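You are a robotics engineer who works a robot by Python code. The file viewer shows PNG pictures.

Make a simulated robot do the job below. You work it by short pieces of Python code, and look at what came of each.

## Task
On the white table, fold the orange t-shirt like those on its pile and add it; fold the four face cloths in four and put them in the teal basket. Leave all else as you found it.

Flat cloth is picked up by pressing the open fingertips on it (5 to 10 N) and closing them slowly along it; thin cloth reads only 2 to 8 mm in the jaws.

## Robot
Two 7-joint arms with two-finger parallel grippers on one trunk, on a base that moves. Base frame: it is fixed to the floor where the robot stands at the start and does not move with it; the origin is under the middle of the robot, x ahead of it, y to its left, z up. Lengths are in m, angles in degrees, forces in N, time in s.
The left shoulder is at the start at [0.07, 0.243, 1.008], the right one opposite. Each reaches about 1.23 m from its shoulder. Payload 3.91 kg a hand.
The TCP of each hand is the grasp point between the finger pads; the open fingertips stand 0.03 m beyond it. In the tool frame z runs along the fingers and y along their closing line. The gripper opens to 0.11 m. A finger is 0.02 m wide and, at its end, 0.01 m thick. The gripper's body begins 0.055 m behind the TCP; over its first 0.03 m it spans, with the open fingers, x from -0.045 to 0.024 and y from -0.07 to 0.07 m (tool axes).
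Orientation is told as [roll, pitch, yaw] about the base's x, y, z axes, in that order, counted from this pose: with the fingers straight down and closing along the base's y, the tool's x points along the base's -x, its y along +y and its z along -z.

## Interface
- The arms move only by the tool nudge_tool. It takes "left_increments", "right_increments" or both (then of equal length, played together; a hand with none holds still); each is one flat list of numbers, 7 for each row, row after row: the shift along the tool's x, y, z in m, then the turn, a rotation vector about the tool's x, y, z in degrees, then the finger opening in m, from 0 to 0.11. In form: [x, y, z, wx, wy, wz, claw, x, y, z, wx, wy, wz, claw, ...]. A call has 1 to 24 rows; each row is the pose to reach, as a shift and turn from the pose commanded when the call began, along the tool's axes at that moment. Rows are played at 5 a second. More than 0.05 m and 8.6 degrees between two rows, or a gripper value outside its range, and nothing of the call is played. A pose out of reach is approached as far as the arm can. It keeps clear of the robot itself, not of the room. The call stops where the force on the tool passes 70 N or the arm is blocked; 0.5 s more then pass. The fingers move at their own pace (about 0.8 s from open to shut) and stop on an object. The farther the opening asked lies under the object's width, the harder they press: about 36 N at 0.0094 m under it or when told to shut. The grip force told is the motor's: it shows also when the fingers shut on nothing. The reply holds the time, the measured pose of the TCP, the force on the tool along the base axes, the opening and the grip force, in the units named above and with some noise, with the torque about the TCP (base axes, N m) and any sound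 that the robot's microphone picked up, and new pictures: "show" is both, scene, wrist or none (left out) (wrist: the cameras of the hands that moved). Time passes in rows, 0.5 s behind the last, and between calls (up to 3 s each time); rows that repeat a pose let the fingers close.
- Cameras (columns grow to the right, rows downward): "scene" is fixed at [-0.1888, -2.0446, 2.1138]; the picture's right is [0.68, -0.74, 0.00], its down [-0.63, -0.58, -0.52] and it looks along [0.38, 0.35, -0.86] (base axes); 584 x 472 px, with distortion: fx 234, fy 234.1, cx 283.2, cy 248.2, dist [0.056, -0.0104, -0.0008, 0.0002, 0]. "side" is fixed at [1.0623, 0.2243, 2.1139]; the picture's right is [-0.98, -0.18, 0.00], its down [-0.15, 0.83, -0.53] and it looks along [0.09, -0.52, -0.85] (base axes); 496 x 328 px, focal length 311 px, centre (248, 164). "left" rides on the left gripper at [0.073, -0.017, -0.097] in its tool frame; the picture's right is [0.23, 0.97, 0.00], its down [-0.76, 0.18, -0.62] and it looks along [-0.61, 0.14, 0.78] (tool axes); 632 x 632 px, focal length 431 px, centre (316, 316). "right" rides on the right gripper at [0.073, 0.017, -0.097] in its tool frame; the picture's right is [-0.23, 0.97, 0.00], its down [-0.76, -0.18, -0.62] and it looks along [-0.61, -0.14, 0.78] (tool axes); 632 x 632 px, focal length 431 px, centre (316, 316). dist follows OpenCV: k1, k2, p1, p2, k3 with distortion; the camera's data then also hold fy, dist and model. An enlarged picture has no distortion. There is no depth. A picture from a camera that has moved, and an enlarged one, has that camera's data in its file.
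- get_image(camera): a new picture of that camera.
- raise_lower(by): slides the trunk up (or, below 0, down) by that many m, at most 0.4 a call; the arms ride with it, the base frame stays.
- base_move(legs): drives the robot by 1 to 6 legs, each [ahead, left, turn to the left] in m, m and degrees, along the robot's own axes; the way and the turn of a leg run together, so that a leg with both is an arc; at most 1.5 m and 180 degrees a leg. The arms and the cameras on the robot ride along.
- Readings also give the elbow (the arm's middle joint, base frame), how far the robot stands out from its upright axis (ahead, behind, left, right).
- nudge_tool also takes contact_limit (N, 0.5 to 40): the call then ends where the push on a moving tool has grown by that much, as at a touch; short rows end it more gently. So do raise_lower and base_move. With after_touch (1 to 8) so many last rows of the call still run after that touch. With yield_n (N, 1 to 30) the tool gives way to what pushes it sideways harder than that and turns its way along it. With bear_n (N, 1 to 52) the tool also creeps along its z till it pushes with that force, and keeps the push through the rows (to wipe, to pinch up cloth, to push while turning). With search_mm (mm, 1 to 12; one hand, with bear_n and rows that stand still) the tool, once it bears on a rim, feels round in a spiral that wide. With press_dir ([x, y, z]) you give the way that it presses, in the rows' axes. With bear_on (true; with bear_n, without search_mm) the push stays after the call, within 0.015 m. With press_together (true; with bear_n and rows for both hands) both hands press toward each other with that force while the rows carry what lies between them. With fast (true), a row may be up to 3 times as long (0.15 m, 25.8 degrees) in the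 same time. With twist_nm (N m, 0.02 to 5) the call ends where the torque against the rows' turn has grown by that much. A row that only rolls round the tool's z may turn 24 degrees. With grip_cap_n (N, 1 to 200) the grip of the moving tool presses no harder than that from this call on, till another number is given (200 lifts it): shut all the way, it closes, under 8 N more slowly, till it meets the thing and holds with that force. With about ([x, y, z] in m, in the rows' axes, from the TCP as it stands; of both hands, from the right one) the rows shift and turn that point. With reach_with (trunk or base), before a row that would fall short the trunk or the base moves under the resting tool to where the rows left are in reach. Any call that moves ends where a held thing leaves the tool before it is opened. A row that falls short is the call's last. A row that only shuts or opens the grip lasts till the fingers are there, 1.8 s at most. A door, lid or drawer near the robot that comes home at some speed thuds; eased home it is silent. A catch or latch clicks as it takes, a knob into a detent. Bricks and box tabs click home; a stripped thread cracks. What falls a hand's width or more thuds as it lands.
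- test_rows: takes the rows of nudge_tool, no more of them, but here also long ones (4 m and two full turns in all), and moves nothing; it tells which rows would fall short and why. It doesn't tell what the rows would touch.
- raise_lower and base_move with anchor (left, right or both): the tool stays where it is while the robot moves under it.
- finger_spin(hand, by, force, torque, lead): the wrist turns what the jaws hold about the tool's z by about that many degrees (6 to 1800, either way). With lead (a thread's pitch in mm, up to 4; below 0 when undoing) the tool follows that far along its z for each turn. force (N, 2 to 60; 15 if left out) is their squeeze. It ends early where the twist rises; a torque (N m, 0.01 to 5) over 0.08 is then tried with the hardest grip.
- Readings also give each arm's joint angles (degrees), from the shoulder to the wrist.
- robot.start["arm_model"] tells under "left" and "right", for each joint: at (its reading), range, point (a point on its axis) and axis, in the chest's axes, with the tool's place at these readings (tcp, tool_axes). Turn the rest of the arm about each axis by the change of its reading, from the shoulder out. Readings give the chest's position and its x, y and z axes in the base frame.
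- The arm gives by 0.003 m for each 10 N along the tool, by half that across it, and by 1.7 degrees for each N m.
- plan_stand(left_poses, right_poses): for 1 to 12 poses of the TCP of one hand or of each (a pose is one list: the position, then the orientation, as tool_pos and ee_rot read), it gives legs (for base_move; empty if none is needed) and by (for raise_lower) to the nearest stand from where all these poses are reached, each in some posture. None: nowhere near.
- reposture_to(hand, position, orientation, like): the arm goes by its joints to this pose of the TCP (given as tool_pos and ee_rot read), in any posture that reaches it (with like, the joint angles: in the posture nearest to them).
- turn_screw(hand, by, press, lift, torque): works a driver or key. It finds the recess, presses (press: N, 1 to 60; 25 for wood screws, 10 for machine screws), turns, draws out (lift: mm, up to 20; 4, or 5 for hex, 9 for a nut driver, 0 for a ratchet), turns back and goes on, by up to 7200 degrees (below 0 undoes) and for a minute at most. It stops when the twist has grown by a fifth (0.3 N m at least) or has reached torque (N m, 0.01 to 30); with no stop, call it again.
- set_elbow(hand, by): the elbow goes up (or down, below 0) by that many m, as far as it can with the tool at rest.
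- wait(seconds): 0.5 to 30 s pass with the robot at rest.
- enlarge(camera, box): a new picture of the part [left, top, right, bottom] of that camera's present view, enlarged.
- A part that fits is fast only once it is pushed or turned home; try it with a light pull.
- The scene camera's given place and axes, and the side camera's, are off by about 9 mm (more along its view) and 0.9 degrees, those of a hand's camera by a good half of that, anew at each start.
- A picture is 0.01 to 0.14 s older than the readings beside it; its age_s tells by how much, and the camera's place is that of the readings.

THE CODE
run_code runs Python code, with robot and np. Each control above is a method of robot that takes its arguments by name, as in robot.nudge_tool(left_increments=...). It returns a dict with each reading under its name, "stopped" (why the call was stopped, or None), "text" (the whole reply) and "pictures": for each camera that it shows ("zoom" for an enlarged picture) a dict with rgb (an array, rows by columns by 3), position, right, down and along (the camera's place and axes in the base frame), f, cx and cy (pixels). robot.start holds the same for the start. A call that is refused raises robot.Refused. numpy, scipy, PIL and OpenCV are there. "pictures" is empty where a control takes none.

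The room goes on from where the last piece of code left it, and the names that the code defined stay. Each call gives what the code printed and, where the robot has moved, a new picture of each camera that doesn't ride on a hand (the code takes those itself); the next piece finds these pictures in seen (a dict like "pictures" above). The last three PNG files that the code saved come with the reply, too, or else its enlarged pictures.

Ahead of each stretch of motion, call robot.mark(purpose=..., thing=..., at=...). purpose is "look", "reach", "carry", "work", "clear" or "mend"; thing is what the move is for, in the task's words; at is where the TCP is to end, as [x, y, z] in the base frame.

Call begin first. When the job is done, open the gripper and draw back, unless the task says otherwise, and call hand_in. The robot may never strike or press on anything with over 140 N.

Request:
begin()

```text
The code runs in /workdir/runs/start0.
t: 0.0
left_tool_pos: [0.8154, 0.158, 0.9811]
left_ee_rot: [0.1, 0.0, 0.0]
left_wrist_force: [0.0, 0.0, 0.0]
left_ft_torque: [0.0, 0.0, 0.0]
left_opening: 0.11
left_finger_force: 0.1
left_joint angles: [102.0, 38.9, -88.4, 94.9, 99.8, -97.9, 56.9]
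left_elbow: [0.504, 0.553, 1.102]
right_tool_pos: [0.7518, -0.4721, 0.9537]
right_ee_rot: [0.0, 0.0, 0.0]
right_wrist_force: [0.0, 0.0, 0.0]
right_ft_torque: [0.0, 0.0, 0.0]
right_opening: 0.11
right_finger_force: 0.1
right_joint angles: [106.2, 66.0, -95.2, 100.5, 97.9, -97.9, 34.7]
right_elbow: [0.315, -0.721, 1.076]
trunk travel left (down, up): [-0.453, 0.487]
robot x, y, heading: [-0.0011, 0.0003, 0.2]
stands out: [0.88, 0.27, 0.64, 0.81]
chest position: [0.0097, -0.0019, 1.0073]
chest axes: [[1.0, 0.0001, -0.0096], [-0.0001, 1.0, 0.0019], [0.0096, -0.0019, 1.0]]
at 0 s; pictures: scene, side
```

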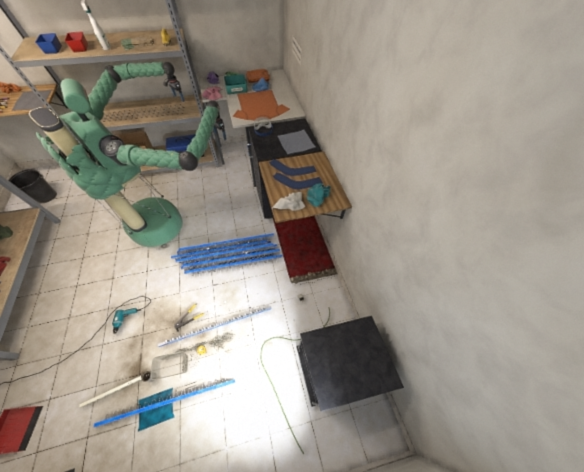

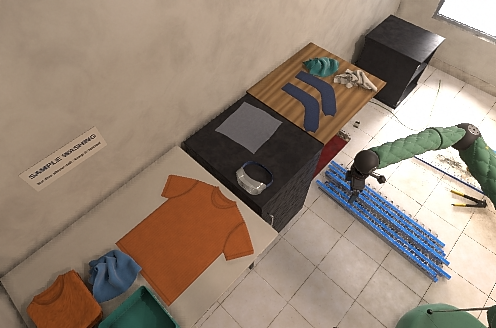

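```python
import numpy as np, cv2
from PIL import Image
print(robot.start.keys())
for k,v in robot.start['pictures'].items():
    print(k,{a:(b if a!='rgb' else b.shape) for a,b in v.items()})
print(robot.start['arm_model'])
z=robot.enlarge(camera='scene',box=[190,55,320,160]); Image.fromarray(z['pictures']['zoom']['rgb']).save('a.png'); zs=z['pictures']['zoom']
print({a:(b if a!='rgb' else b.shape) for a,b in zs.items()})
z=robot.enlarge(camera='side',box=[0,140,290,328]); Image.fromarray(z['pictures']['zoom']['rgb']).save('b.png'); zd=z['pictures']['zoom']
print({a:(b if a!='rgb' else b.shape) for a,b in zd.items()})
```

```text
dict_keys(['stopped', 'text', 't', 'left_tool_pos', 'left_ee_rot', 'left_wrist_force', 'left_ft_torque', 'left_opening', 'left_finger_force', 'left_joint angles', 'left_elbow', 'right_tool_pos', 'right_ee_rot', 'right_wrist_force', 'right_ft_torque', 'right_opening', 'right_finger_force', 'right_joint angles', 'right_elbow', 'trunk travel left (down, up)', 'robot x, y, heading', 'stands out', 'chest position', 'chest axes', 'pictures', 'arm_model'])
scene {'position': array([-0.1888, -2.0446,  2.1138]), 'right': array([ 0.6778, -0.7353,  0.    ]), 'down': array([-0.629 , -0.5798, -0.5179]), 'along': array([ 0.3808,  0.351 , -0.8554]), 'f': 234.0, 'cx': 283.2, 'cy': 248.2, 'fy': 234.1, 'dist': array([ 0.056 , -0.0104, -0.0008,  0.0002,  0.    ]), 'model': 'radial', 'age_s': 0.088, 'rgb': (472, 584, 3)}
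right {'position': array([ 0.6793, -0.4563,  1.0514]), 'right': array([ 2.258e-01,  9.742e-01, -6.000e-04]), 'down': array([ 0.7623, -0.1763,  0.6227]), 'along': array([ 0.6065, -0.141 , -0.7824]), 'f': 430.7, 'cx': 316.0, 'cy': 316.0, 'age_s': 0.072, 'rgb': (632, 632, 3)}
left {'position': array([0.7428, 0.1418, 1.0795]), 'right': array([-0.2286,  0.9735,  0.001 ]), 'down': array([0.7618, 0.1782, 0.6228]), 'along': array([ 0.6061,  0.1431, -0.7824]), 'f': 430.7, 'cx': 316.0, 'cy': 316.0, 'age_s': 0.074, 'rgb': (632, 632, 3)}
side {'position': array([1.0623, 0.2243, 2.1139]), 'right': array([-0.9845, -0.1756,  0.    ]), 'down': array([-0.1488,  0.8343, -0.5309]), 'along': array([ 0.0933, -0.5227, -0.8474]), 'f': 311.3, 'cx': 248.0, 'cy': 164.0, 'age_s': 0.092, 'rgb': (328, 496, 3)}
{'left': {'at': [102.02, 38.89, -88.45, 94.94, 99.76, -97.88, 56.88], 'range': [[-66.0, 170.0], [-23.0, 147.0], [-147.0, 147.0], [2.0, 144.0], [-164.0, 164.0], [-115.0, 115.0], [-172.0, 172.0]], 'point': [[0.0603, 0.1578, 0.001], [0.0603, 0.2444, 0.0009], [0.1835, 0.3463, 0.0282], [0.4937, 0.5552, 0.098], [0.6098, 0.4435, 0.1286], [0.7927, 0.1621, 0.1794], [0.7938, 0.162, 0.1244]], 'axis': [[0.0, -1.0, 0.0019], [-0.2177, 0.0018, 0.976], [-0.7597, -0.6281, -0.1683], [0.2343, -0.0229, -0.9719], [-0.5389, 0.829, -0.1495], [-0.8371, -0.5468, -0.0144], [-0.019, 0.0026, 0.9998]], 'slides': [False, False, False, False, False, False, False], 'tcp': [0.7963, 0.1616, -0.0106], 'tool_axes': [[-0.9998, -0.0006, -0.0189], [-0.0005, 1.0, -0.0026], [0.019, -0.0026, -0.9998]]}, 'right': {'at': [106.24, 65.99, -95.24, 100.51, 97.87, -97.87, 34.73], 'range': [[-66.0, 170.0], [-23.0, 147.0], [-147.0, 147.0], [2.0, 144.0], [-164.0, 164.0], [-115.0, 115.0], [-172.0, 172.0]], 'point': [[0.0603, -0.154, 0.0016], [0.0603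, -0.2406, 0.0018], [0.1235, -0.3888, 0.0211], [0.3043, -0.7194, 0.0728], [0.4541, -0.6597, 0.1023], [0.7295, -0.4678, 0.1531], [0.7305, -0.468, 0.0981]], 'axis': [[0.0, -1.0, 0.0019], [0.2889, -0.0018, -0.9574], [0.3896, -0.9132, 0.1193], [-0.2078, 0.039, 0.9774], [0.8112, 0.5653, 0.1498], [0.57, -0.8215, 0.0138], [0.0186, -0.0039, -0.9998]], 'slides': [False, False, False, False, False, False, False], 'tcp': [0.733, -0.4685, -0.0368], 'tool_axes': [[-0.9998, -0.0006, -0.0186], [-0.0005, 1.0, -0.0039], [0.0186, -0.0039, -0.9998]]}}
{'position': array([-0.1888, -2.0446,  2.1138]), 'right': array([ 0.6778, -0.7353,  0.    ]), 'down': array([-0.629 , -0.5798, -0.5179]), 'along': array([ 0.3808,  0.351 , -0.8554]), 'f': 1065.7, 'cx': 417.8, 'cy': 859.9, 'age_s': 0.088, 'rgb': (475, 584, 3)}
{'position': array([1.0623, 0.2243, 2.1139]), 'right': array([-0.9845, -0.1756,  0.    ]), 'down': array([-0.1488,  0.8343, -0.5309]), 'along': array([ 0.0933, -0.5227, -0.8474]), 'f': 532.4, 'cx': 424.2, 'cy': 47.5, 'age_s': 0.092, 'rgb': (328, 496, 3)}
at 0 s; pictures: a.png, b.png
```

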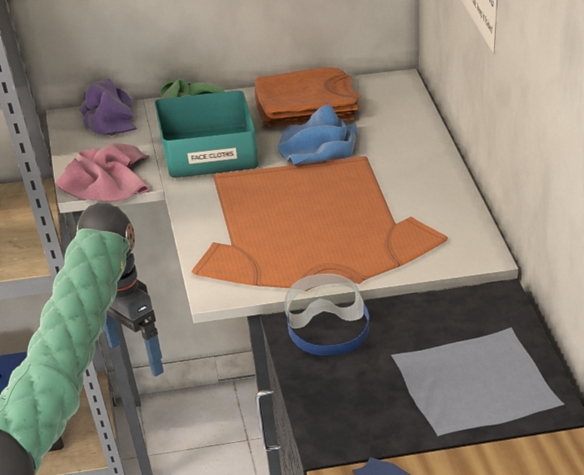

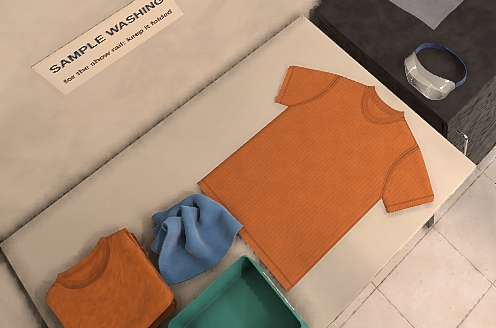

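```python
P=robot.start['pictures']
im=np.hstack([P['left']['rgb'],P['right']['rgb']]); Image.fromarray(im).save('a.png')
z=robot.enlarge(camera='side',box=[10,235,150,328]); Image.fromarray(z['pictures']['zoom']['rgb']).resize((992,656),Image.LANCZOS).save('b.png'); zd2=z['pictures']['zoom']
z=robot.enlarge(camera='scene',box=[197,58,287,118]); zs2=z['pictures']['zoom'];Image.fromarray(zs2['rgb']).resize((zs2['rgb'].shape[1]*2,zs2['rgb'].shape[0]*2),Image.LANCZOS).save('c.png')
print({a:(b if a!='rgb' else b.shape) for a,b in zs2.items()})
print({a:(b if a!='rgb' else b.shape) for a,b in zd2.items()})
```

```text
{'position': array([-0.1888, -2.0446,  2.1138]), 'right': array([ 0.6778, -0.7353,  0.    ]), 'down': array([-0.629 , -0.5798, -0.5179]), 'along': array([ 0.3808,  0.351 , -0.8554]), 'f': 1553.3, 'cx': 559.4, 'cy': 1270.4, 'age_s': 0.088, 'rgb': (475, 584, 3)}
{'position': array([1.0623, 0.2243, 2.1139]), 'right': array([-0.9845, -0.1756,  0.    ]), 'down': array([-0.1488,  0.8343, -0.5309]), 'along': array([ 0.0933, -0.5227, -0.8474]), 'f': 1097.9, 'cx': 840.5, 'cy': -250.4, 'age_s': 0.092, 'rgb': (328, 496, 3)}
at 0 s; pictures: a.png, b.png, c.png
```

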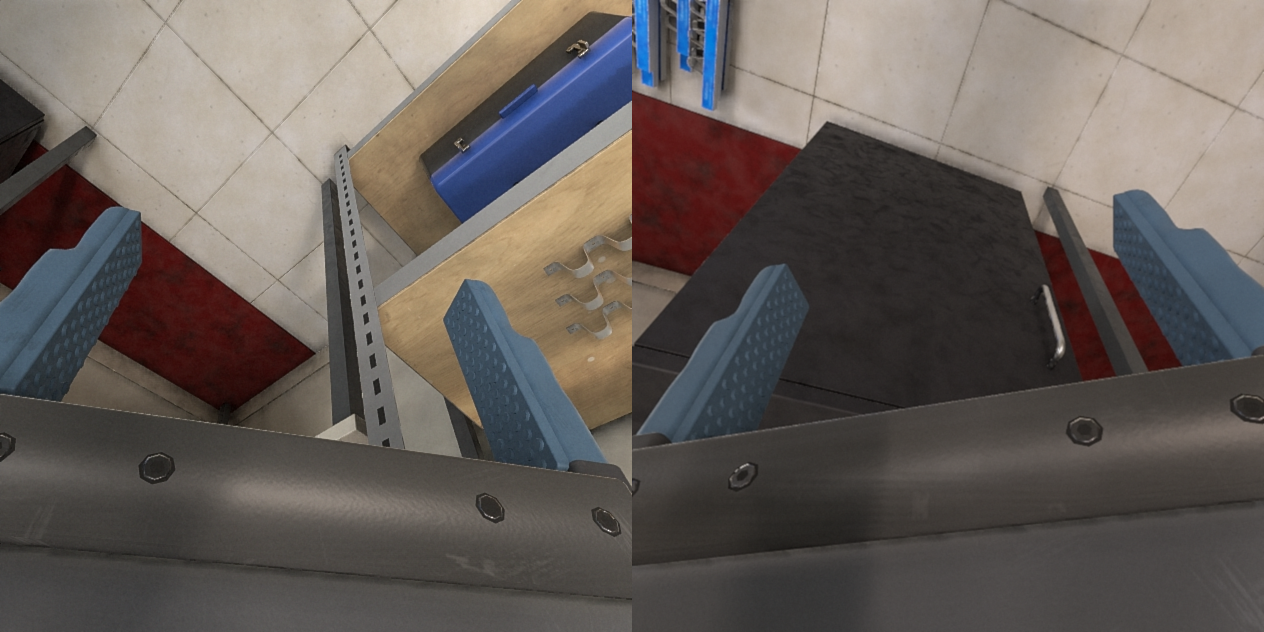

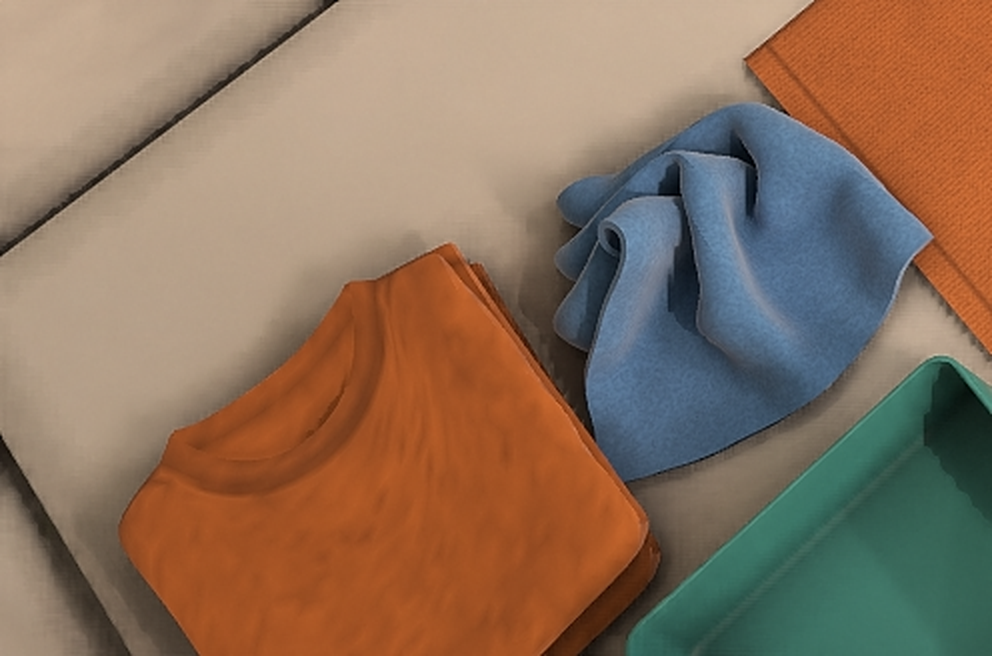

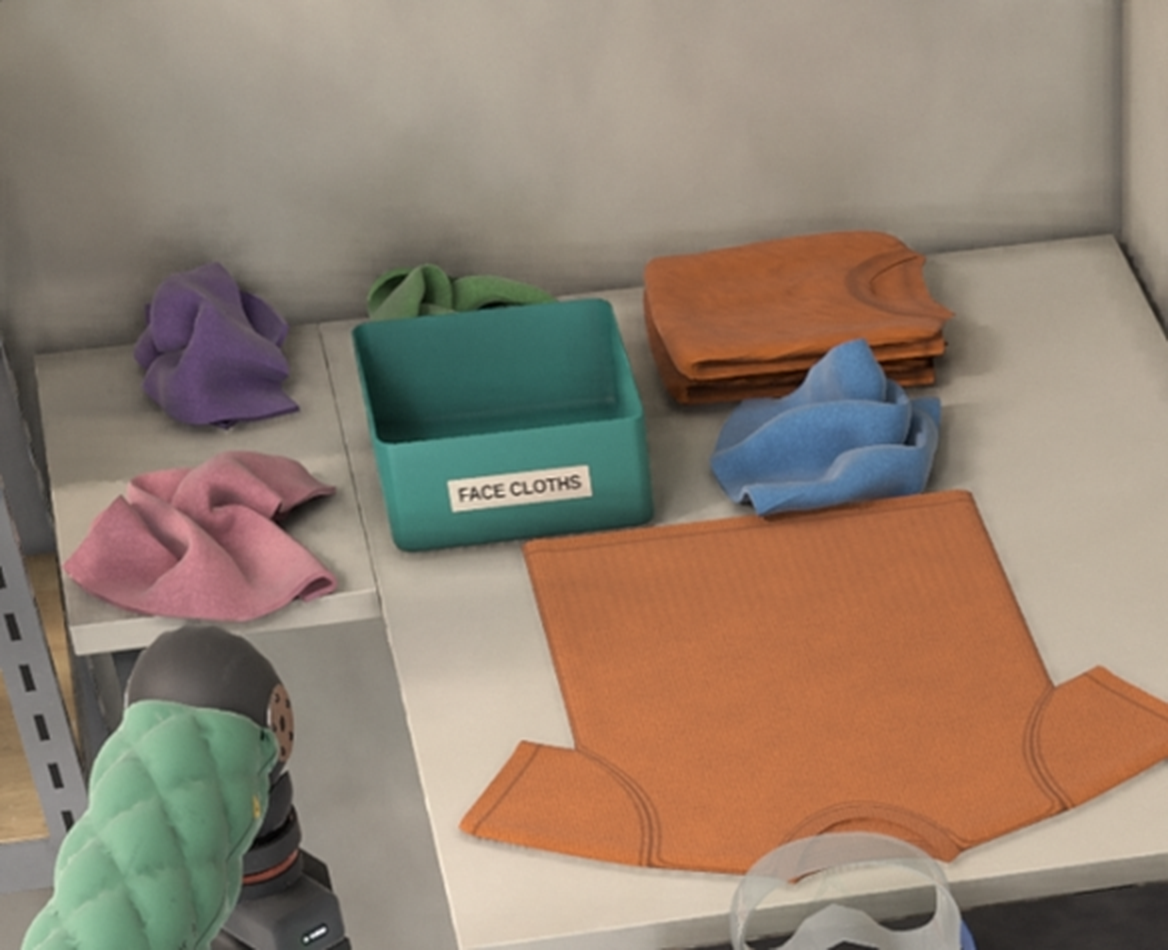

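```python
def ray(c,u,v):
    x=(u-c['cx'])/c['f']; y=(v-c['cy'])/c.get('fy',c['f'])
    if 'dist' in c and c.get('dist') is not None:
        p=cv2.undistortPoints(np.array([[[u,v]]],float),np.array([[c['f'],0,c['cx']],[0,c['fy'],c['cy']],[0,0,1]]),np.array(c['dist']))[0,0]; x,y=p
    d=np.array(c['right'])*x+np.array(c['down'])*y+np.array(c['along'])
    return np.array(c['position'],float),d/np.linalg.norm(d)
def onz(c,u,v,z):
    o,d=ray(c,u,v); return o+d*(z-o[2])/d[2]
def tri(*obs):
    A=np.zeros((3,3));b=np.zeros(3);R=[]
    for c,u,v in obs:
        o,d=ray(c,u,v);M=np.eye(3)-np.outer(d,d);A+=M;b+=M@o;R.append((o,M))
    p=np.linalg.solve(A,b)
    return p,[round(float(np.linalg.norm(M@(p-o))),4) for o,M in R]
def proj(c,p):
    q=np.array(p)-np.array(c['position']); zz=q@np.array(c['along'])
    return np.stack([c['cx']+c['f']*(q@np.array(c['right']))/zz, c['cy']+c['f']*(q@np.array(c['down']))/zz],-1)
np.set_printoptions(precision=4,suppress=True,linewidth=160)
pts={'hemF':((zs2,262,272),(zd,288,291)),'hemW':((zs2,485.5,245.5),(zd,198,184)),
'slF1':((zs2,230,413),(zd,433,201)),'slF2':((zs2,261,370.5),(zd,387,213)),'pitF':((zs2,288.5,375),(zd,381,198)),
'pitW':((zs2,527,343),(zd,288,107)),'slW2':((zs2,549,333),(zd,275,101)),'slW1':((zs,448,238),(zd,290,66)),
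'tabF':((zs,191,318),(zd,476,165)),'tabW':((zs,518,271),(zd,304,16)),'tabFar':((zs,417,69),(zd,0,246)),
'pileCollarA':((zs2,477,158),(zd2,222,122)),'basketRim':((zs2,320,207),(zd2,470,178))}
for k,v in pts.items(): print(k,*tri(*v))
```

```text
hemF [1.4108 0.0993 0.8187] [0.0213, 0.0213]
hemW [ 1.7142 -0.0998  0.8096] [0.0243, 0.0243]
slF1 [ 1.1229 -0.1557  0.8161] [0.019, 0.019]
slF2 [ 1.2271 -0.1075  0.8168] [0.0188, 0.0188]
pitF [ 1.2502 -0.1418  0.8129] [0.0193, 0.0193]
pitW [ 1.5561 -0.3438  0.8073] [0.0218, 0.0218]
slW2 [ 1.5955 -0.3537  0.8101] [0.0216, 0.0216]
slW1 [ 1.5909 -0.4696  0.807 ] [0.0223, 0.0223]
tabF [ 1.0269 -0.2664  0.8047] [0.0146, 0.0146]
tabW [ 1.6089 -0.6545  0.796 ] [0.0242, 0.0242]
tabFar [2.1275 0.1219 0.7995] [0.027, 0.027]
pileCollarA [1.8276 0.0355 0.8549] [0.0321, 0.0321]
basketRim [1.508  0.0536 0.8921] [0.0213, 0.0213]
at 0 s; pictures: none, as the robot has not moved
```

```python
def projd(c,p):
    q=np.array(p)-np.array(c['position']); zz=q@np.array(c['along'])
    x=(q@np.array(c['right']))/zz; y=(q@np.array(c['down']))/zz
    if c.get('dist') is not None:
        k1,k2,p1,p2,k3=c['dist']; r2=x*x+y*y; s=1+k1*r2+k2*r2*r2+k3*r2**3
        x,y=x*s+2*p1*x*y+p2*(r2+2*x*x), y*s+p1*(r2+2*y*y)+2*p2*x*y
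    u=c['cx']+c['f']*x; v=c['cy']+c.get('fy',c['f'])*y
    u=np.where(zz>0.01,u,-1e4); v=np.where(zz>0.01,v,-1e4)
    return np.stack([u,v],-1)
TO=np.array([1.027,-0.266,0.]); TA=np.radians(-33.8)
def T2B(p):
    p=np.array(p,float); c,s=np.cos(TA),np.sin(TA)
    return np.stack([TO[0]+c*p[...,0]-s*p[...,1],TO[1]+s*p[...,0]+c*p[...,1],p[...,2]],-1)
def B2T(p):
    p=np.array(p,float)-TO; c,s=np.cos(TA),np.sin(TA)
    return np.stack([c*p[...,0]+s*p[...,1],-s*p[...,0]+c*p[...,1],p[...,2]],-1)
def ortho(c,z,ur,vr,res=0.001,grid=0.1):
    # picture: up = +u (toward wall), left = +v
    us=np.arange(ur[1],ur[0],-res); vs=np.arange(vr[1],vr[0],-res)
    U,V=np.meshgrid(us,vs,indexing='ij')
    uv=projd(c,T2B(np.stack([U,V,np.full_like(U,z)],-1))).astype(np.float32)
    im=cv2.remap(np.ascontiguousarray(c['rgb']),uv[...,0]-0.5,uv[...,1]-0.5,cv2.INTER_CUBIC)
    if grid:
        ov=im.copy()
        for u in np.arange(np.ceil(ur[0]/grid-1e-6)*grid,ur[1],grid):
            r=int(round((ur[1]-u)/res)); cv2.line(ov,(0,r),(im.shape[1],r),(255,255,0),1); cv2.putText(im,'u%.2f'%u,(2,r-2),0,0.4,(255,255,0),1);cv2.putText(ov,'u%.2f'%u,(2,r-2),0,0.4,(255,255,0),1)
        for v in np.arange(np.ceil(vr[0]/grid-1e-6)*grid,vr[1],grid):
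            r=int(round((vr[1]-v)/res)); cv2.line(ov,(r,0),(r,im.shape[0]),(255,255,0),1); cv2.putText(im,'v%.2f'%v,(r+2,12),0,0.4,(255,255,0),1);cv2.putText(ov,'v%.2f'%v,(r+2,12),0,0.4,(255,255,0),1)
        im=cv2.addWeighted(ov,0.35,im,0.65,0)
    return im
def save(im,n): Image.fromarray(im).save(n)
z=robot.enlarge(camera='scene',box=[90,60,350,300]); zf=z['pictures']['zoom']
save(ortho(zf,0,(-1.6,0.8),(-1.3,1.1),0.0025,0.2),'a.png')
save(np.hstack([ortho(zs,0.805,(-0.4,0.8),(-0.1,1.05),0.0015),ortho(zd,0.805,(-0.4,0.8),(-0.1,1.05),0.0015)]),'b.png')
save(cv2.resize(zf['rgb'],None,fx=2,fy=2,interpolation=cv2.INTER_CUBIC),'c.png')
```

```text
at 0 s; pictures: a.png, b.png, c.png
```

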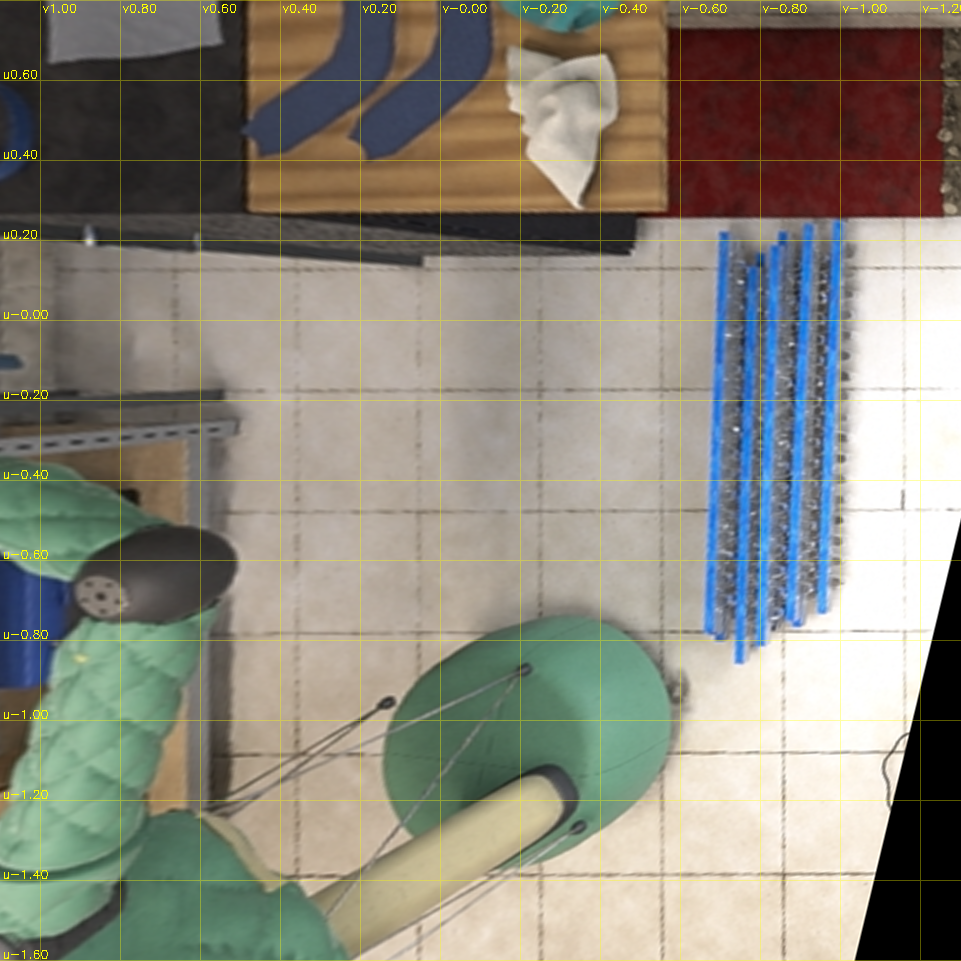

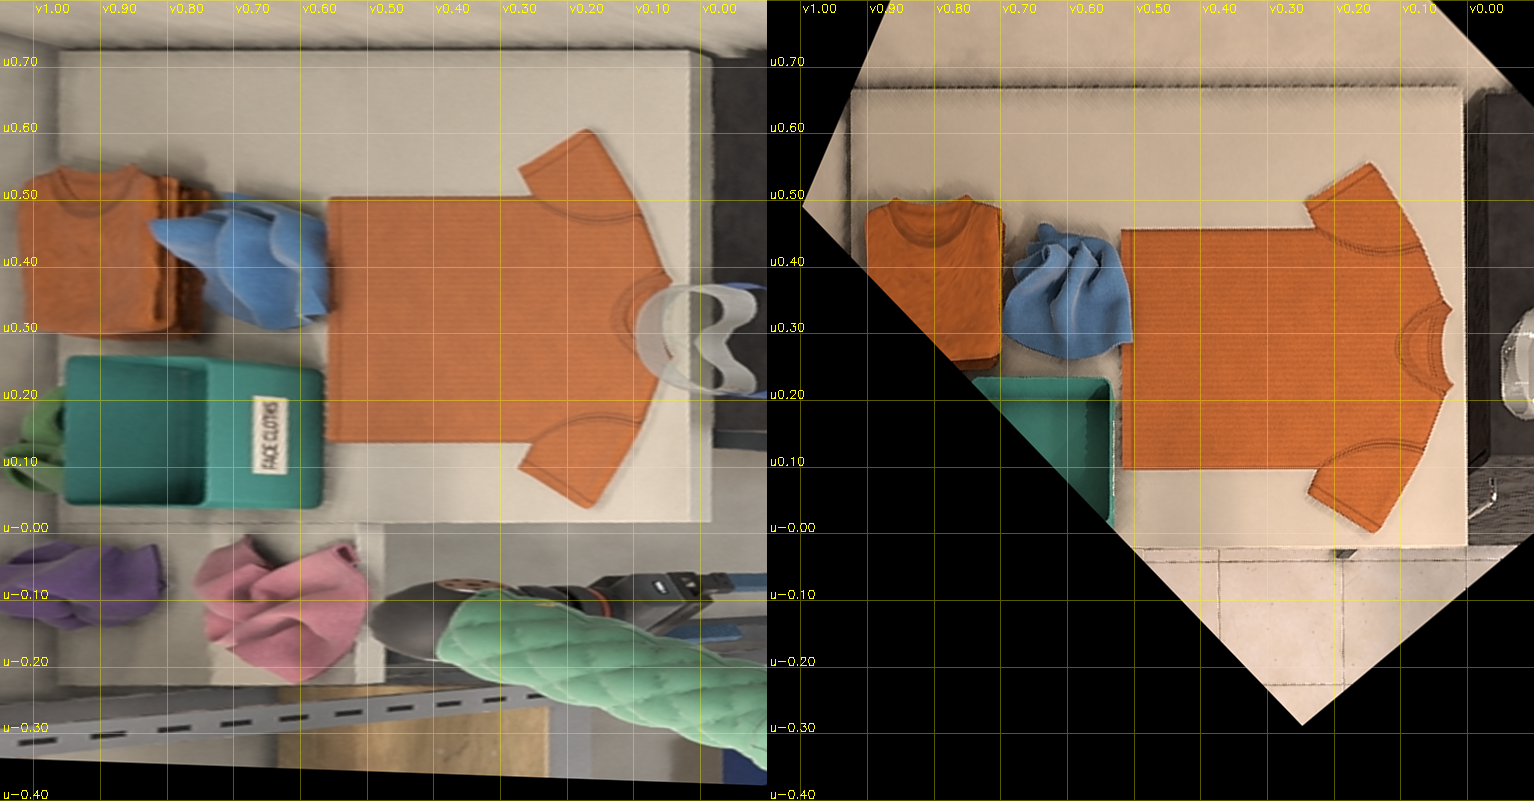

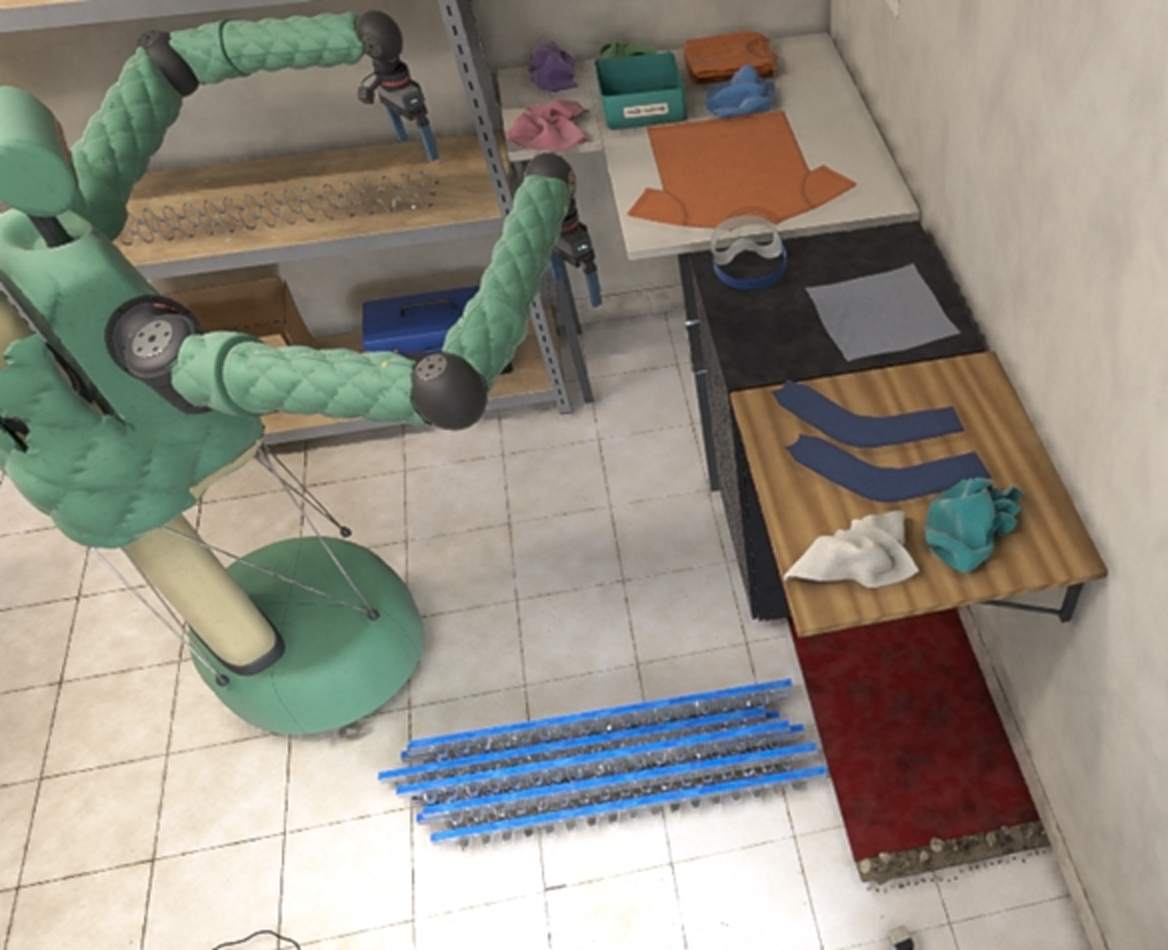

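```python
def zoom(cam,box,name=None,s=2):
    c=robot.enlarge(camera=cam,box=box)['pictures']['zoom']
    if name: save(cv2.resize(c['rgb'],None,fx=s,fy=s,interpolation=cv2.INTER_CUBIC),name)
    return c
c1=zoom('side',[175,170,258,225],'a.png')
c2=zoom('side',[20,268,110,328],'b.png')
c3=zoom('scene',[238,62,278,92],'c.png')
```

```text
at 0 s; pictures: a.png, b.png, c.png
```

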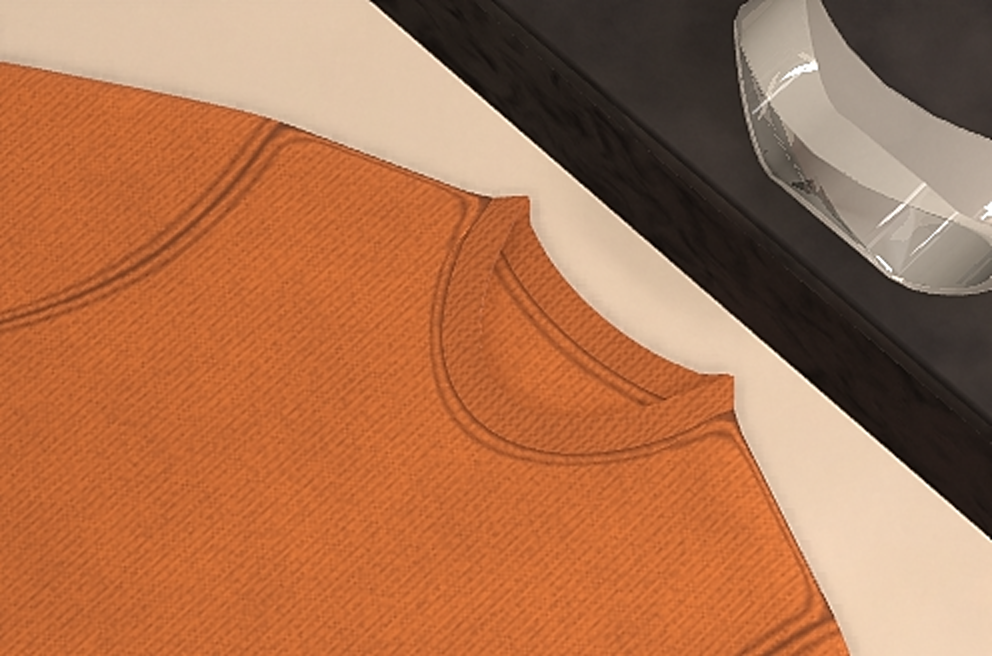

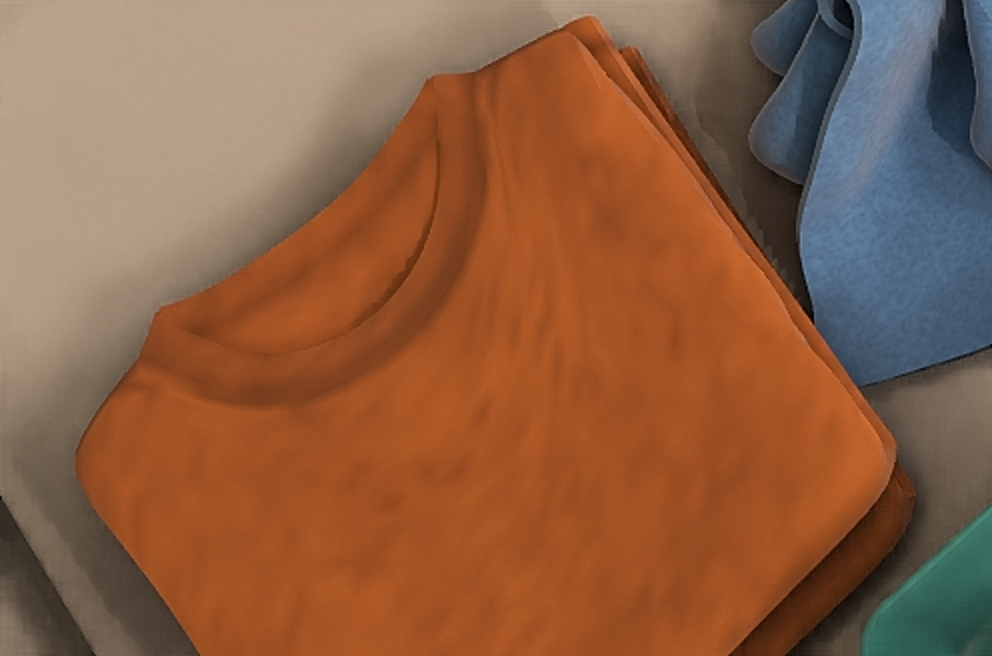

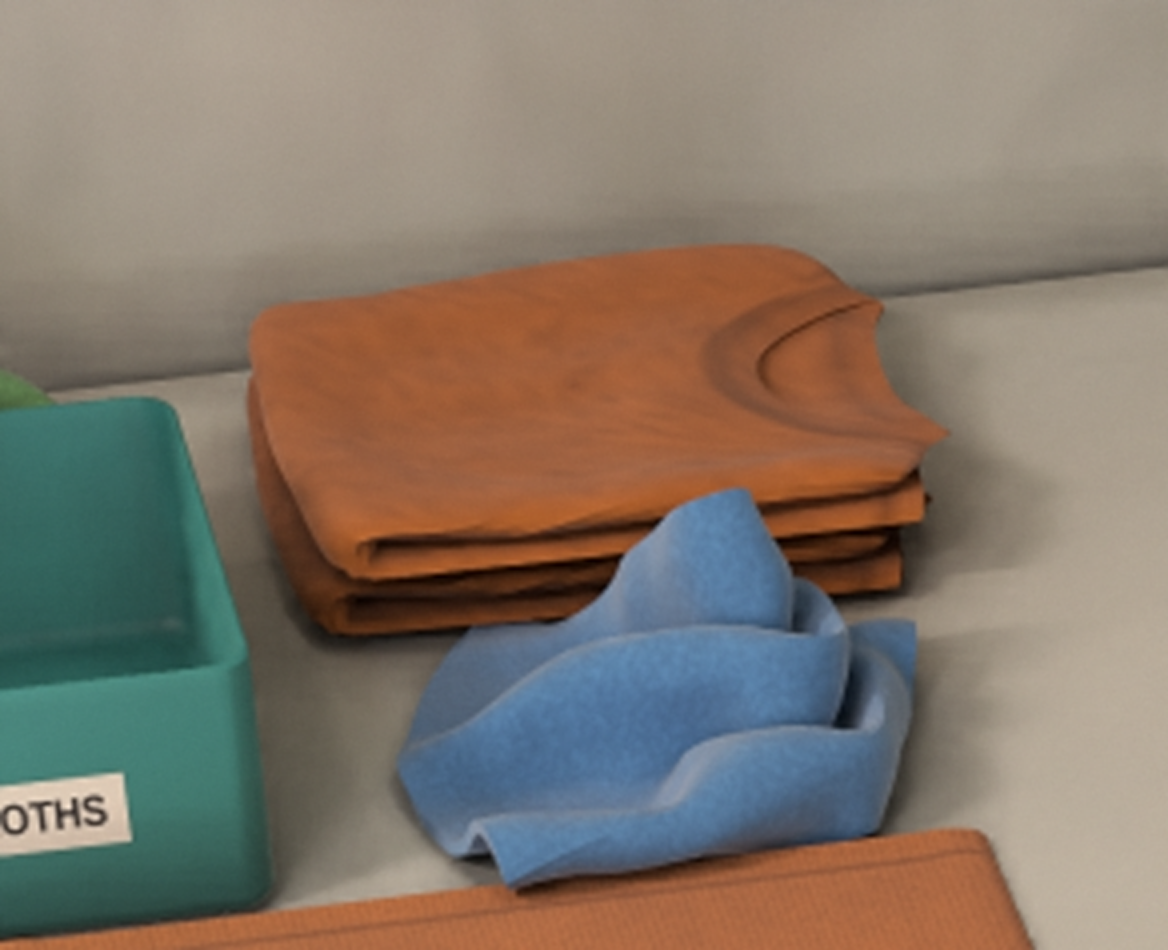

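```python
from scipy.spatial.transform import Rotation as Ro
from scipy.optimize import least_squares
AM=robot.start['arm_model']
def fk(h,q):
    m=AM[h]; R=np.eye(3); t=np.zeros(3); pts=[]
    for i in range(7):
        p=np.array(m['point'][i]); a=np.array(m['axis'][i]); a=a/np.linalg.norm(a)
        pts.append(R@p+t)
        Ri=Ro.from_rotvec(a*np.radians(q[i]-m['at'][i])).as_matrix()
        t=R@(p-Ri@p)+t; R=R@Ri
    return R@np.array(m['tcp'])+t, R@np.array(m['tool_axes']).T, np.array(pts)
for h in ['left','right']:
    p,R,pts=fk(h,AM[h]['at']); print(h,p,np.linalg.norm(np.diff(pts,axis=0),axis=1))
    print(fk(h,[0,0,0,0,0,0,0]))
print(robot.start['text'])
c1=zoom('scene',[0,0,240,200],'a.png')
c2=zoom('side',[290,100,496,328],'b.png')
```

```text
left [ 0.7963  0.1616 -0.0106] [0.0866 0.1622 0.3804 0.164  0.3394 0.055 ]
(array([ 0.0724,  0.242 , -1.2291]), array([[-0.9999, -0.0002,  0.0097],
       [-0.0003,  1.    , -0.0017],
       [-0.0096, -0.0017, -0.9999]]), array([[ 0.0603,  0.1578,  0.001 ],
       [ 0.0604,  0.2444,  0.0008],
       [ 0.0619,  0.2441, -0.1614],
       [ 0.1028,  0.2433, -0.5396],
       [ 0.0672,  0.243 , -0.6997],
       [ 0.0706,  0.2424, -1.0391],
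       [ 0.0711,  0.2423, -1.0941]]))
right [ 0.733  -0.4685 -0.0368] [0.0866 0.1623 0.3803 0.1639 0.3395 0.055 ]
(array([ 0.0721, -0.2429, -1.2281]), array([[-0.9999,  0.0001,  0.0096],
       [ 0.    ,  1.    , -0.0016],
       [-0.0096, -0.0016, -0.9999]]), array([[ 0.0603, -0.154 ,  0.0016],
       [ 0.0603, -0.2406,  0.0018],
       [ 0.0618, -0.2409, -0.1605],
       [ 0.1027, -0.2417, -0.5386],
       [ 0.0671, -0.242 , -0.6987],
       [ 0.0703, -0.2426, -1.0381],
       [ 0.0708, -0.2427, -1.0932]]))
t: 0.0
left_tool_pos: [0.8154, 0.158, 0.9811]
left_ee_rot: [0.1, 0.0, 0.0]
left_wrist_force: [0.0, 0.0, 0.0]
left_ft_torque: [0.0, 0.0, 0.0]
left_opening: 0.11
left_finger_force: 0.1
left_joint angles: [102.0, 38.9, -88.4, 94.9, 99.8, -97.9, 56.9]
left_elbow: [0.504, 0.553, 1.102]
right_tool_pos: [0.7518, -0.4721, 0.9537]
right_ee_rot: [0.0, 0.0, 0.0]
right_wrist_force: [0.0, 0.0, 0.0]
right_ft_torque: [0.0, 0.0, 0.0]
right_opening: 0.11
right_finger_force: 0.1
right_joint angles: [106.2, 66.0, -95.2, 100.5, 97.9, -97.9, 34.7]
right_elbow: [0.315, -0.721, 1.076]
trunk travel left (down, up): [-0.453, 0.487]
robot x, y, heading: [-0.0011, 0.0003, 0.2]
stands out: [0.88, 0.27, 0.64, 0.81]
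chest position: [0.0097, -0.0019, 1.0073]
chest axes: [[1.0, 0.0001, -0.0096], [-0.0001, 1.0, 0.0019], [0.0096, -0.0019, 1.0]]
at 0 s; pictures: a.png, b.png
```

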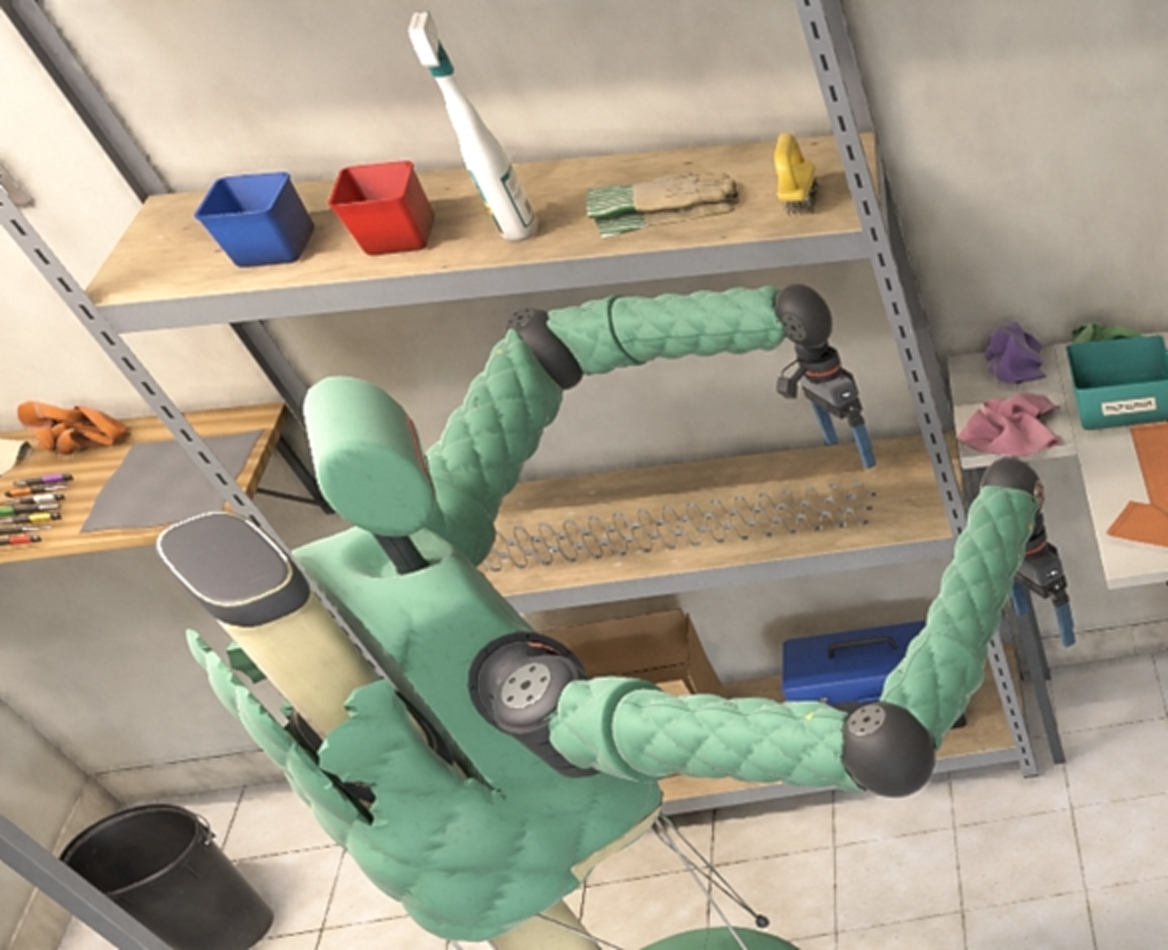

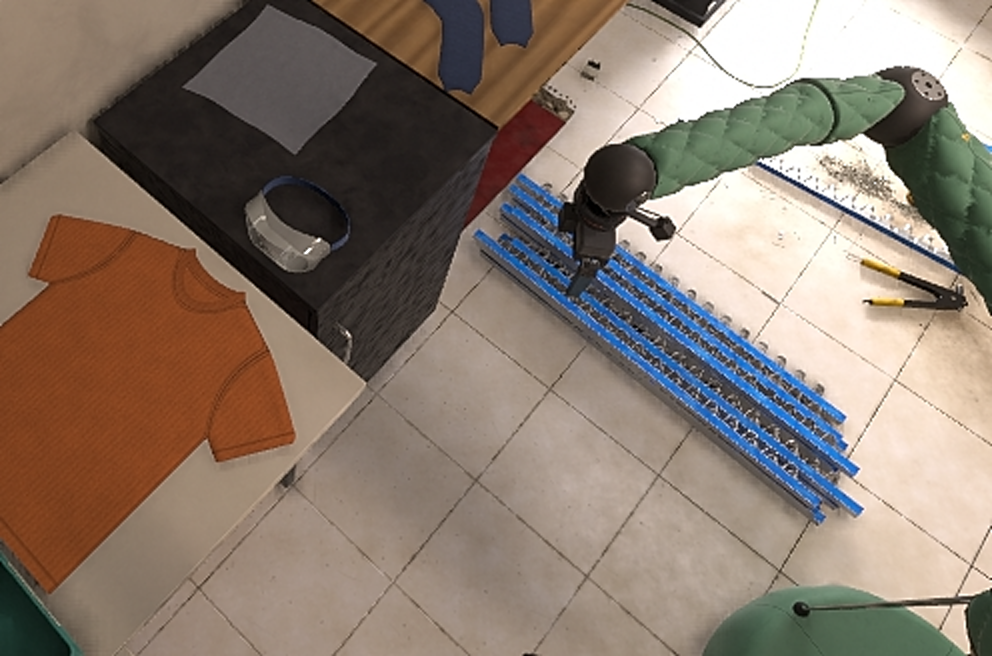

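```python
L0,R0=P['left'],P['right']
print('rack foot',B2T(onz(L0,340,150,0)),'leaf leg',B2T(onz(L0,328,183,0)),'leg',B2T(onz(L0,90,130,0)),'carpet corner',B2T(onz(L0,314,353,0)),'room corner',B2T(onz(L0,228,425,0)))
print('leaf corner',B2T(onz(L0,354,416,0.80)))
print('cab',B2T(onz(R0,828-632,122,0)),B2T(onz(R0,1021-632,191,0)),'leg',B2T(onz(R0,1050-632,190,0)), 'rails',B2T(onz(R0,710-632,108,0.03)))
print(B2T([0,0,0]))
def Rt(yaw,lean=(0,0)):
    # tool orientation in table frame: yaw about z, then lean = rotvec (about u, about v) deg
    return Ro.from_rotvec(np.radians([lean[0],lean[1],0])).as_matrix()@Ro.from_euler('z',yaw,degrees=True).as_matrix()@np.diag([-1.,1,-1])
def chest_of(bu,bv,hd,cz):
    R=Ro.from_euler('z',hd,degrees=True).as_matrix()@Ro.from_euler('y',0.55,degrees=True).as_matrix()
    return np.array([bu,bv,cz])+R@np.array([0.011,0,0]),R
def ik(h,ch,p,R,q0,w=0.002,elz=None):
    cp,cR=ch; pl=cR.T@(np.array(p)-cp); Rl=cR.T@R
    lo,hi=np.array(AM[h]['range']).T
    q0=np.clip(q0,lo+1.01,hi-1.01)
    def f(q):
        pp,RR,pts=fk(h,q)
        r=[(pp-pl)*10,Ro.from_matrix(RR@Rl.T).as_rotvec()*3,w*np.radians(q-q0)*10]
        if elz is not None: r.append([((cR@pts[3]+cp)[2]-elz)*1.0])
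        return np.concatenate(r)
    s=least_squares(f,q0,bounds=(lo+1,hi-1),max_nfev=60)
    pp,RR,pts=fk(h,s.x)
    return s.x,np.linalg.norm(pp-pl),np.degrees(np.linalg.norm(Ro.from_matrix(RR@Rl.T).as_rotvec())),pts@cR.T+cp
def rackclear(pts):
    d=[]
    for a,b in [(1,3),(3,5),(5,6)]:
        for s in np.linspace(0,1,12):
            p=pts[a]*(1-s)+pts[b]*s
            du=p[0]-(-0.24); dv=0.49-p[1]
            d.append(np.hypot(max(du,0),max(dv,0)) if (du>0 or dv>0) else max(du,dv))
    return min(d)
for (bu,bv,hd,cz) in [(-0.36,-0.02,0,1.2),(-0.36,-0.05,10,1.3),(-0.36,-0.1,20,1.3),(-0.36,0.05,0,1.4)]:
    ch=chest_of(bu,bv,hd,cz); print('stand',bu,bv,hd,cz)
    for p in [(0.13,0.52,0.83),(0.47,0.52,0.83),(0.39,0.85,0.9),(0.14,0.85,0.83),(-0.08,0.82,0.85),(-0.1,0.6,0.83),(0.15,0.2,0.83),(0.15,0.4,1.15)]:
        out=[]
        for elz in [cz-0.3,cz-0.1,cz+0.1]:
            q,e,a,pts=ik('left',ch,p,Rt(0),np.array(AM['left']['at']),elz=elz)
            out.append('e%.3f a%.0f el%s clr%.2f'%(e,a,np.round(pts[3],2),rackclear(pts)))
        print(p,' | '.join(out))
```

```text
rack foot [-0.2756  0.4697  0.    ] leaf leg [-0.1985  0.5114  0.    ] leg [0.1295 0.0282 0.    ] carpet corner [0.238  0.9243 0.    ] room corner [0.761  0.9779 0.    ]
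leaf corner [-0.2511  0.4652  0.8   ]
cab [ 0.1648 -0.5151  0.    ] [ 0.1554 -0.0261  0.    ] leg [0.127  0.0413 0.    ] rails [ 0.2178 -0.7577  0.03  ]
[-1.0014 -0.3503  0.    ]
stand -0.36 -0.02 0 1.2
(0.13, 0.52, 0.83) e0.003 a0 el[-0.29  0.77  1.16] clr-0.05 | e0.001 a0 el[-0.28  0.77  1.17] clr-0.04 | e0.000 a0 el[-0.22  0.75  1.3 ] clr-0.01
(0.47, 0.52, 0.83) e0.000 a0 el[-0.01  0.59  0.9 ] clr0.12 | e0.000 a0 el[0.   0.67 1.1 ] clr0.10 | e0.000 a0 el[0.07 0.62 1.3 ] clr0.14
(0.39, 0.85, 0.9) e0.000 a0 el[-0.    0.59  0.92] clr0.13 | e0.000 a0 el[-0.09  0.72  1.1 ] clr0.06 | e0.000 a0 el[-0.05  0.71  1.27] clr0.07
(0.14, 0.85, 0.83) e0.006 a1 el[-0.36  0.74  1.05] clr-0.12 | e0.000 a0 el[-0.34  0.75  1.1 ] clr-0.10 | e0.000 a0 el[-0.27  0.76  1.29] clr-0.04
(-0.08, 0.82, 0.85) e0.000 a0 el[-0.52  0.62  0.9 ] clr-0.16 | e0.000 a0 el[-0.56  0.68  1.1 ] clr-0.22 | e0.000 a0 el[-0.5   0.72  1.3 ] clr-0.23
(-0.1, 0.6, 0.83) e0.000 a0 el[-0.59  0.57  0.9 ] clr-0.09 | e0.000 a0 el[-0.59  0.66  1.1 ] clr-0.17 | e0.000 a0 el[-0.5   0.71  1.3 ] clr-0.22
(0.15, 0.2, 0.83) e0.000 a0 el[-0.08  0.63  0.9 ] clr0.08 | e0.000 a0 el[0.   0.67 1.1 ] clr0.10 | e0.000 a0 el[0.08 0.61 1.3 ] clr0.15
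(0.15, 0.4, 1.15) e0.002 a1 el[-0.15  0.74  1.12] clr0.03 | e0.000 a0 el[-0.15  0.74  1.13] clr0.03 | e0.000 a0 el[-0.2   0.75  1.29] clr-0.00
stand -0.36 -0.05 10 1.3
(0.13, 0.52, 0.83) e0.000 a0 el[-0.35  0.66  1.  ] clr-0.11 | e0.000 a0 el[-0.28  0.73  1.2 ] clr-0.06 | e0.000 a0 el[-0.2   0.73  1.34] clr-0.01
(0.47, 0.52, 0.83) e0.000 a0 el[-0.03  0.54  1.  ] clr0.12 | e0.000 a0 el[0.01 0.61 1.2 ] clr0.12 | e0.001 a0 el[0.08 0.55 1.34] clr0.16
(0.39, 0.85, 0.9) e0.001 a0 el[-0.01  0.55  1.04] clr0.13 | e0.000 a0 el[-0.06  0.66  1.2 ] clr0.07 | e0.001 a0 el[-0.    0.63  1.31] clr0.10
(0.14, 0.85, 0.83) e0.000 a0 el[-0.32  0.66  1.  ] clr-0.08 | e0.000 a0 el[-0.31  0.74  1.21] clr-0.08 | e0.000 a0 el[-0.24  0.74  1.32] clr-0.04
(-0.08, 0.82, 0.85) e0.000 a0 el[-0.53  0.61  1.  ] clr-0.17 | e0.000 a0 el[-0.54  0.7   1.2 ] clr-0.22 | e0.000 a0 el[-0.43  0.73  1.39] clr-0.19
(-0.1, 0.6, 0.83) e0.004 a0 el[-0.57  0.67  1.18] clr-0.18 | e0.000 a0 el[-0.56  0.69  1.2 ] clr-0.20 | e0.000 a0 el[-0.41  0.73  1.39] clr-0.17
(0.15, 0.2, 0.83) e0.000 a0 el[-0.14  0.61  1.  ] clr0.04 | e0.000 a0 el[-0.02  0.64  1.2 ] clr0.09 | e0.000 a0 el[0.09 0.53 1.39] clr0.17
(0.15, 0.4, 1.15) e0.001 a0 el[-0.2   0.7   1.14] clr-0.01 | e0.000 a0 el[-0.21  0.72  1.2 ] clr-0.01 | e0.000 a0 el[-0.23  0.73  1.4 ] clr-0.02
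stand -0.36 -0.1 20 1.3
(0.13, 0.52, 0.83) e0.000 a0 el[-0.36  0.61  1.  ] clr-0.12 | e0.000 a0 el[-0.31  0.68  1.2 ] clr-0.08 | e0.000 a0 el[-0.2   0.66  1.37] clr-0.01
(0.47, 0.52, 0.83) e0.000 a0 el[-0.02  0.45  1.01] clr0.17 | e0.000 a0 el[0.   0.53 1.2 ] clr0.14 | e0.001 a0 el[0.06 0.47 1.31] clr0.19
(0.39, 0.85, 0.9) e0.012 a1 el[0.01 0.51 1.16] clr0.15 | e0.010 a1 el[0.02 0.51 1.19] clr0.16 | e0.012 a1 el[0.01 0.53 1.22] clr0.15
(0.14, 0.85, 0.83) e0.000 a0 el[-0.29  0.6   1.01] clr-0.06 | e0.000 a0 el[-0.29  0.68  1.2 ] clr-0.07 | e0.000 a0 el[-0.21  0.67  1.33] clr-0.02
(-0.08, 0.82, 0.85) e0.000 a0 el[-0.52  0.58  1.  ] clr-0.16 | e0.000 a0 el[-0.53  0.67  1.21] clr-0.20 | e0.000 a0 el[-0.48  0.69  1.3 ] clr-0.21
(-0.1, 0.6, 0.83) e0.000 a0 el[-0.6   0.55  1.  ] clr-0.09 | e0.001 a0 el[-0.53  0.67  1.27] clr-0.18 | e0.001 a0 el[-0.52  0.68  1.28] clr-0.19
(0.15, 0.2, 0.83) e0.000 a0 el[-0.19  0.57  1.  ] clr0.02 | e0.000 a0 el[-0.09  0.6   1.2 ] clr0.07 | e0.000 a0 el[0.03 0.5  1.4 ] clr0.16
(0.15, 0.4, 1.15) e0.001 a0 el[-0.23  0.65  1.14] clr-0.03 | e0.000 a0 el[-0.25  0.67  1.2 ] clr-0.04 | e0.000 a0 el[-0.26  0.68  1.4 ] clr-0.04
stand -0.36 0.05 0 1.4
(0.13, 0.52, 0.83) e0.000 a0 el[-0.31  0.75  1.1 ] clr-0.07 | e0.000 a0 el[-0.16  0.81  1.3 ] clr0.01 | e0.000 a0 el[-0.08  0.79  1.39] clr0.03
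(0.47, 0.52, 0.83) e0.000 a0 el[-0.01  0.65  1.1 ] clr0.09 | e0.000 a0 el[0.08 0.67 1.3 ] clr0.10 | e0.001 a0 el[0.15 0.62 1.39] clr0.13
(0.39, 0.85, 0.9) e0.000 a0 el[-0.09  0.7   1.11] clr0.04 | e0.000 a0 el[-0.06  0.77  1.3 ] clr0.04 | e0.001 a0 el[0.01 0.75 1.4 ] clr0.07
(0.14, 0.85, 0.83) e0.000 a0 el[-0.34  0.74  1.1 ] clr-0.10 | e0.000 a0 el[-0.27  0.83  1.31] clr-0.04 | e0.000 a0 el[-0.21  0.83  1.38] clr-0.01
(-0.08, 0.82, 0.85) e0.000 a0 el[-0.55  0.66  1.1 ] clr-0.20 | e0.000 a0 el[-0.5   0.78  1.3 ] clr-0.26 | e0.000 a0 el[-0.31  0.83  1.49] clr-0.07
(-0.1, 0.6, 0.83) e0.001 a0 el[-0.38  0.83  1.37] clr-0.14 | e0.000 a0 el[-0.38  0.83  1.37] clr-0.14 | e0.000 a0 el[-0.14  0.81  1.47] clr0.01
(0.15, 0.2, 0.83) e0.000 a0 el[-0.02  0.66  1.1 ] clr0.08 | e0.000 a0 el[0.14 0.62 1.3 ] clr0.13 | e0.001 a0 el[0.2  0.52 1.4 ] clr0.16
(0.15, 0.4, 1.15) e0.000 a0 el[-0.15  0.75  1.15] clr0.01 | e0.000 a0 el[-0.14  0.81  1.3 ] clr0.01 | e0.000 a0 el[-0.11  0.8   1.5 ] clr0.02
at 0 s; pictures: none, as the robot has not moved
```

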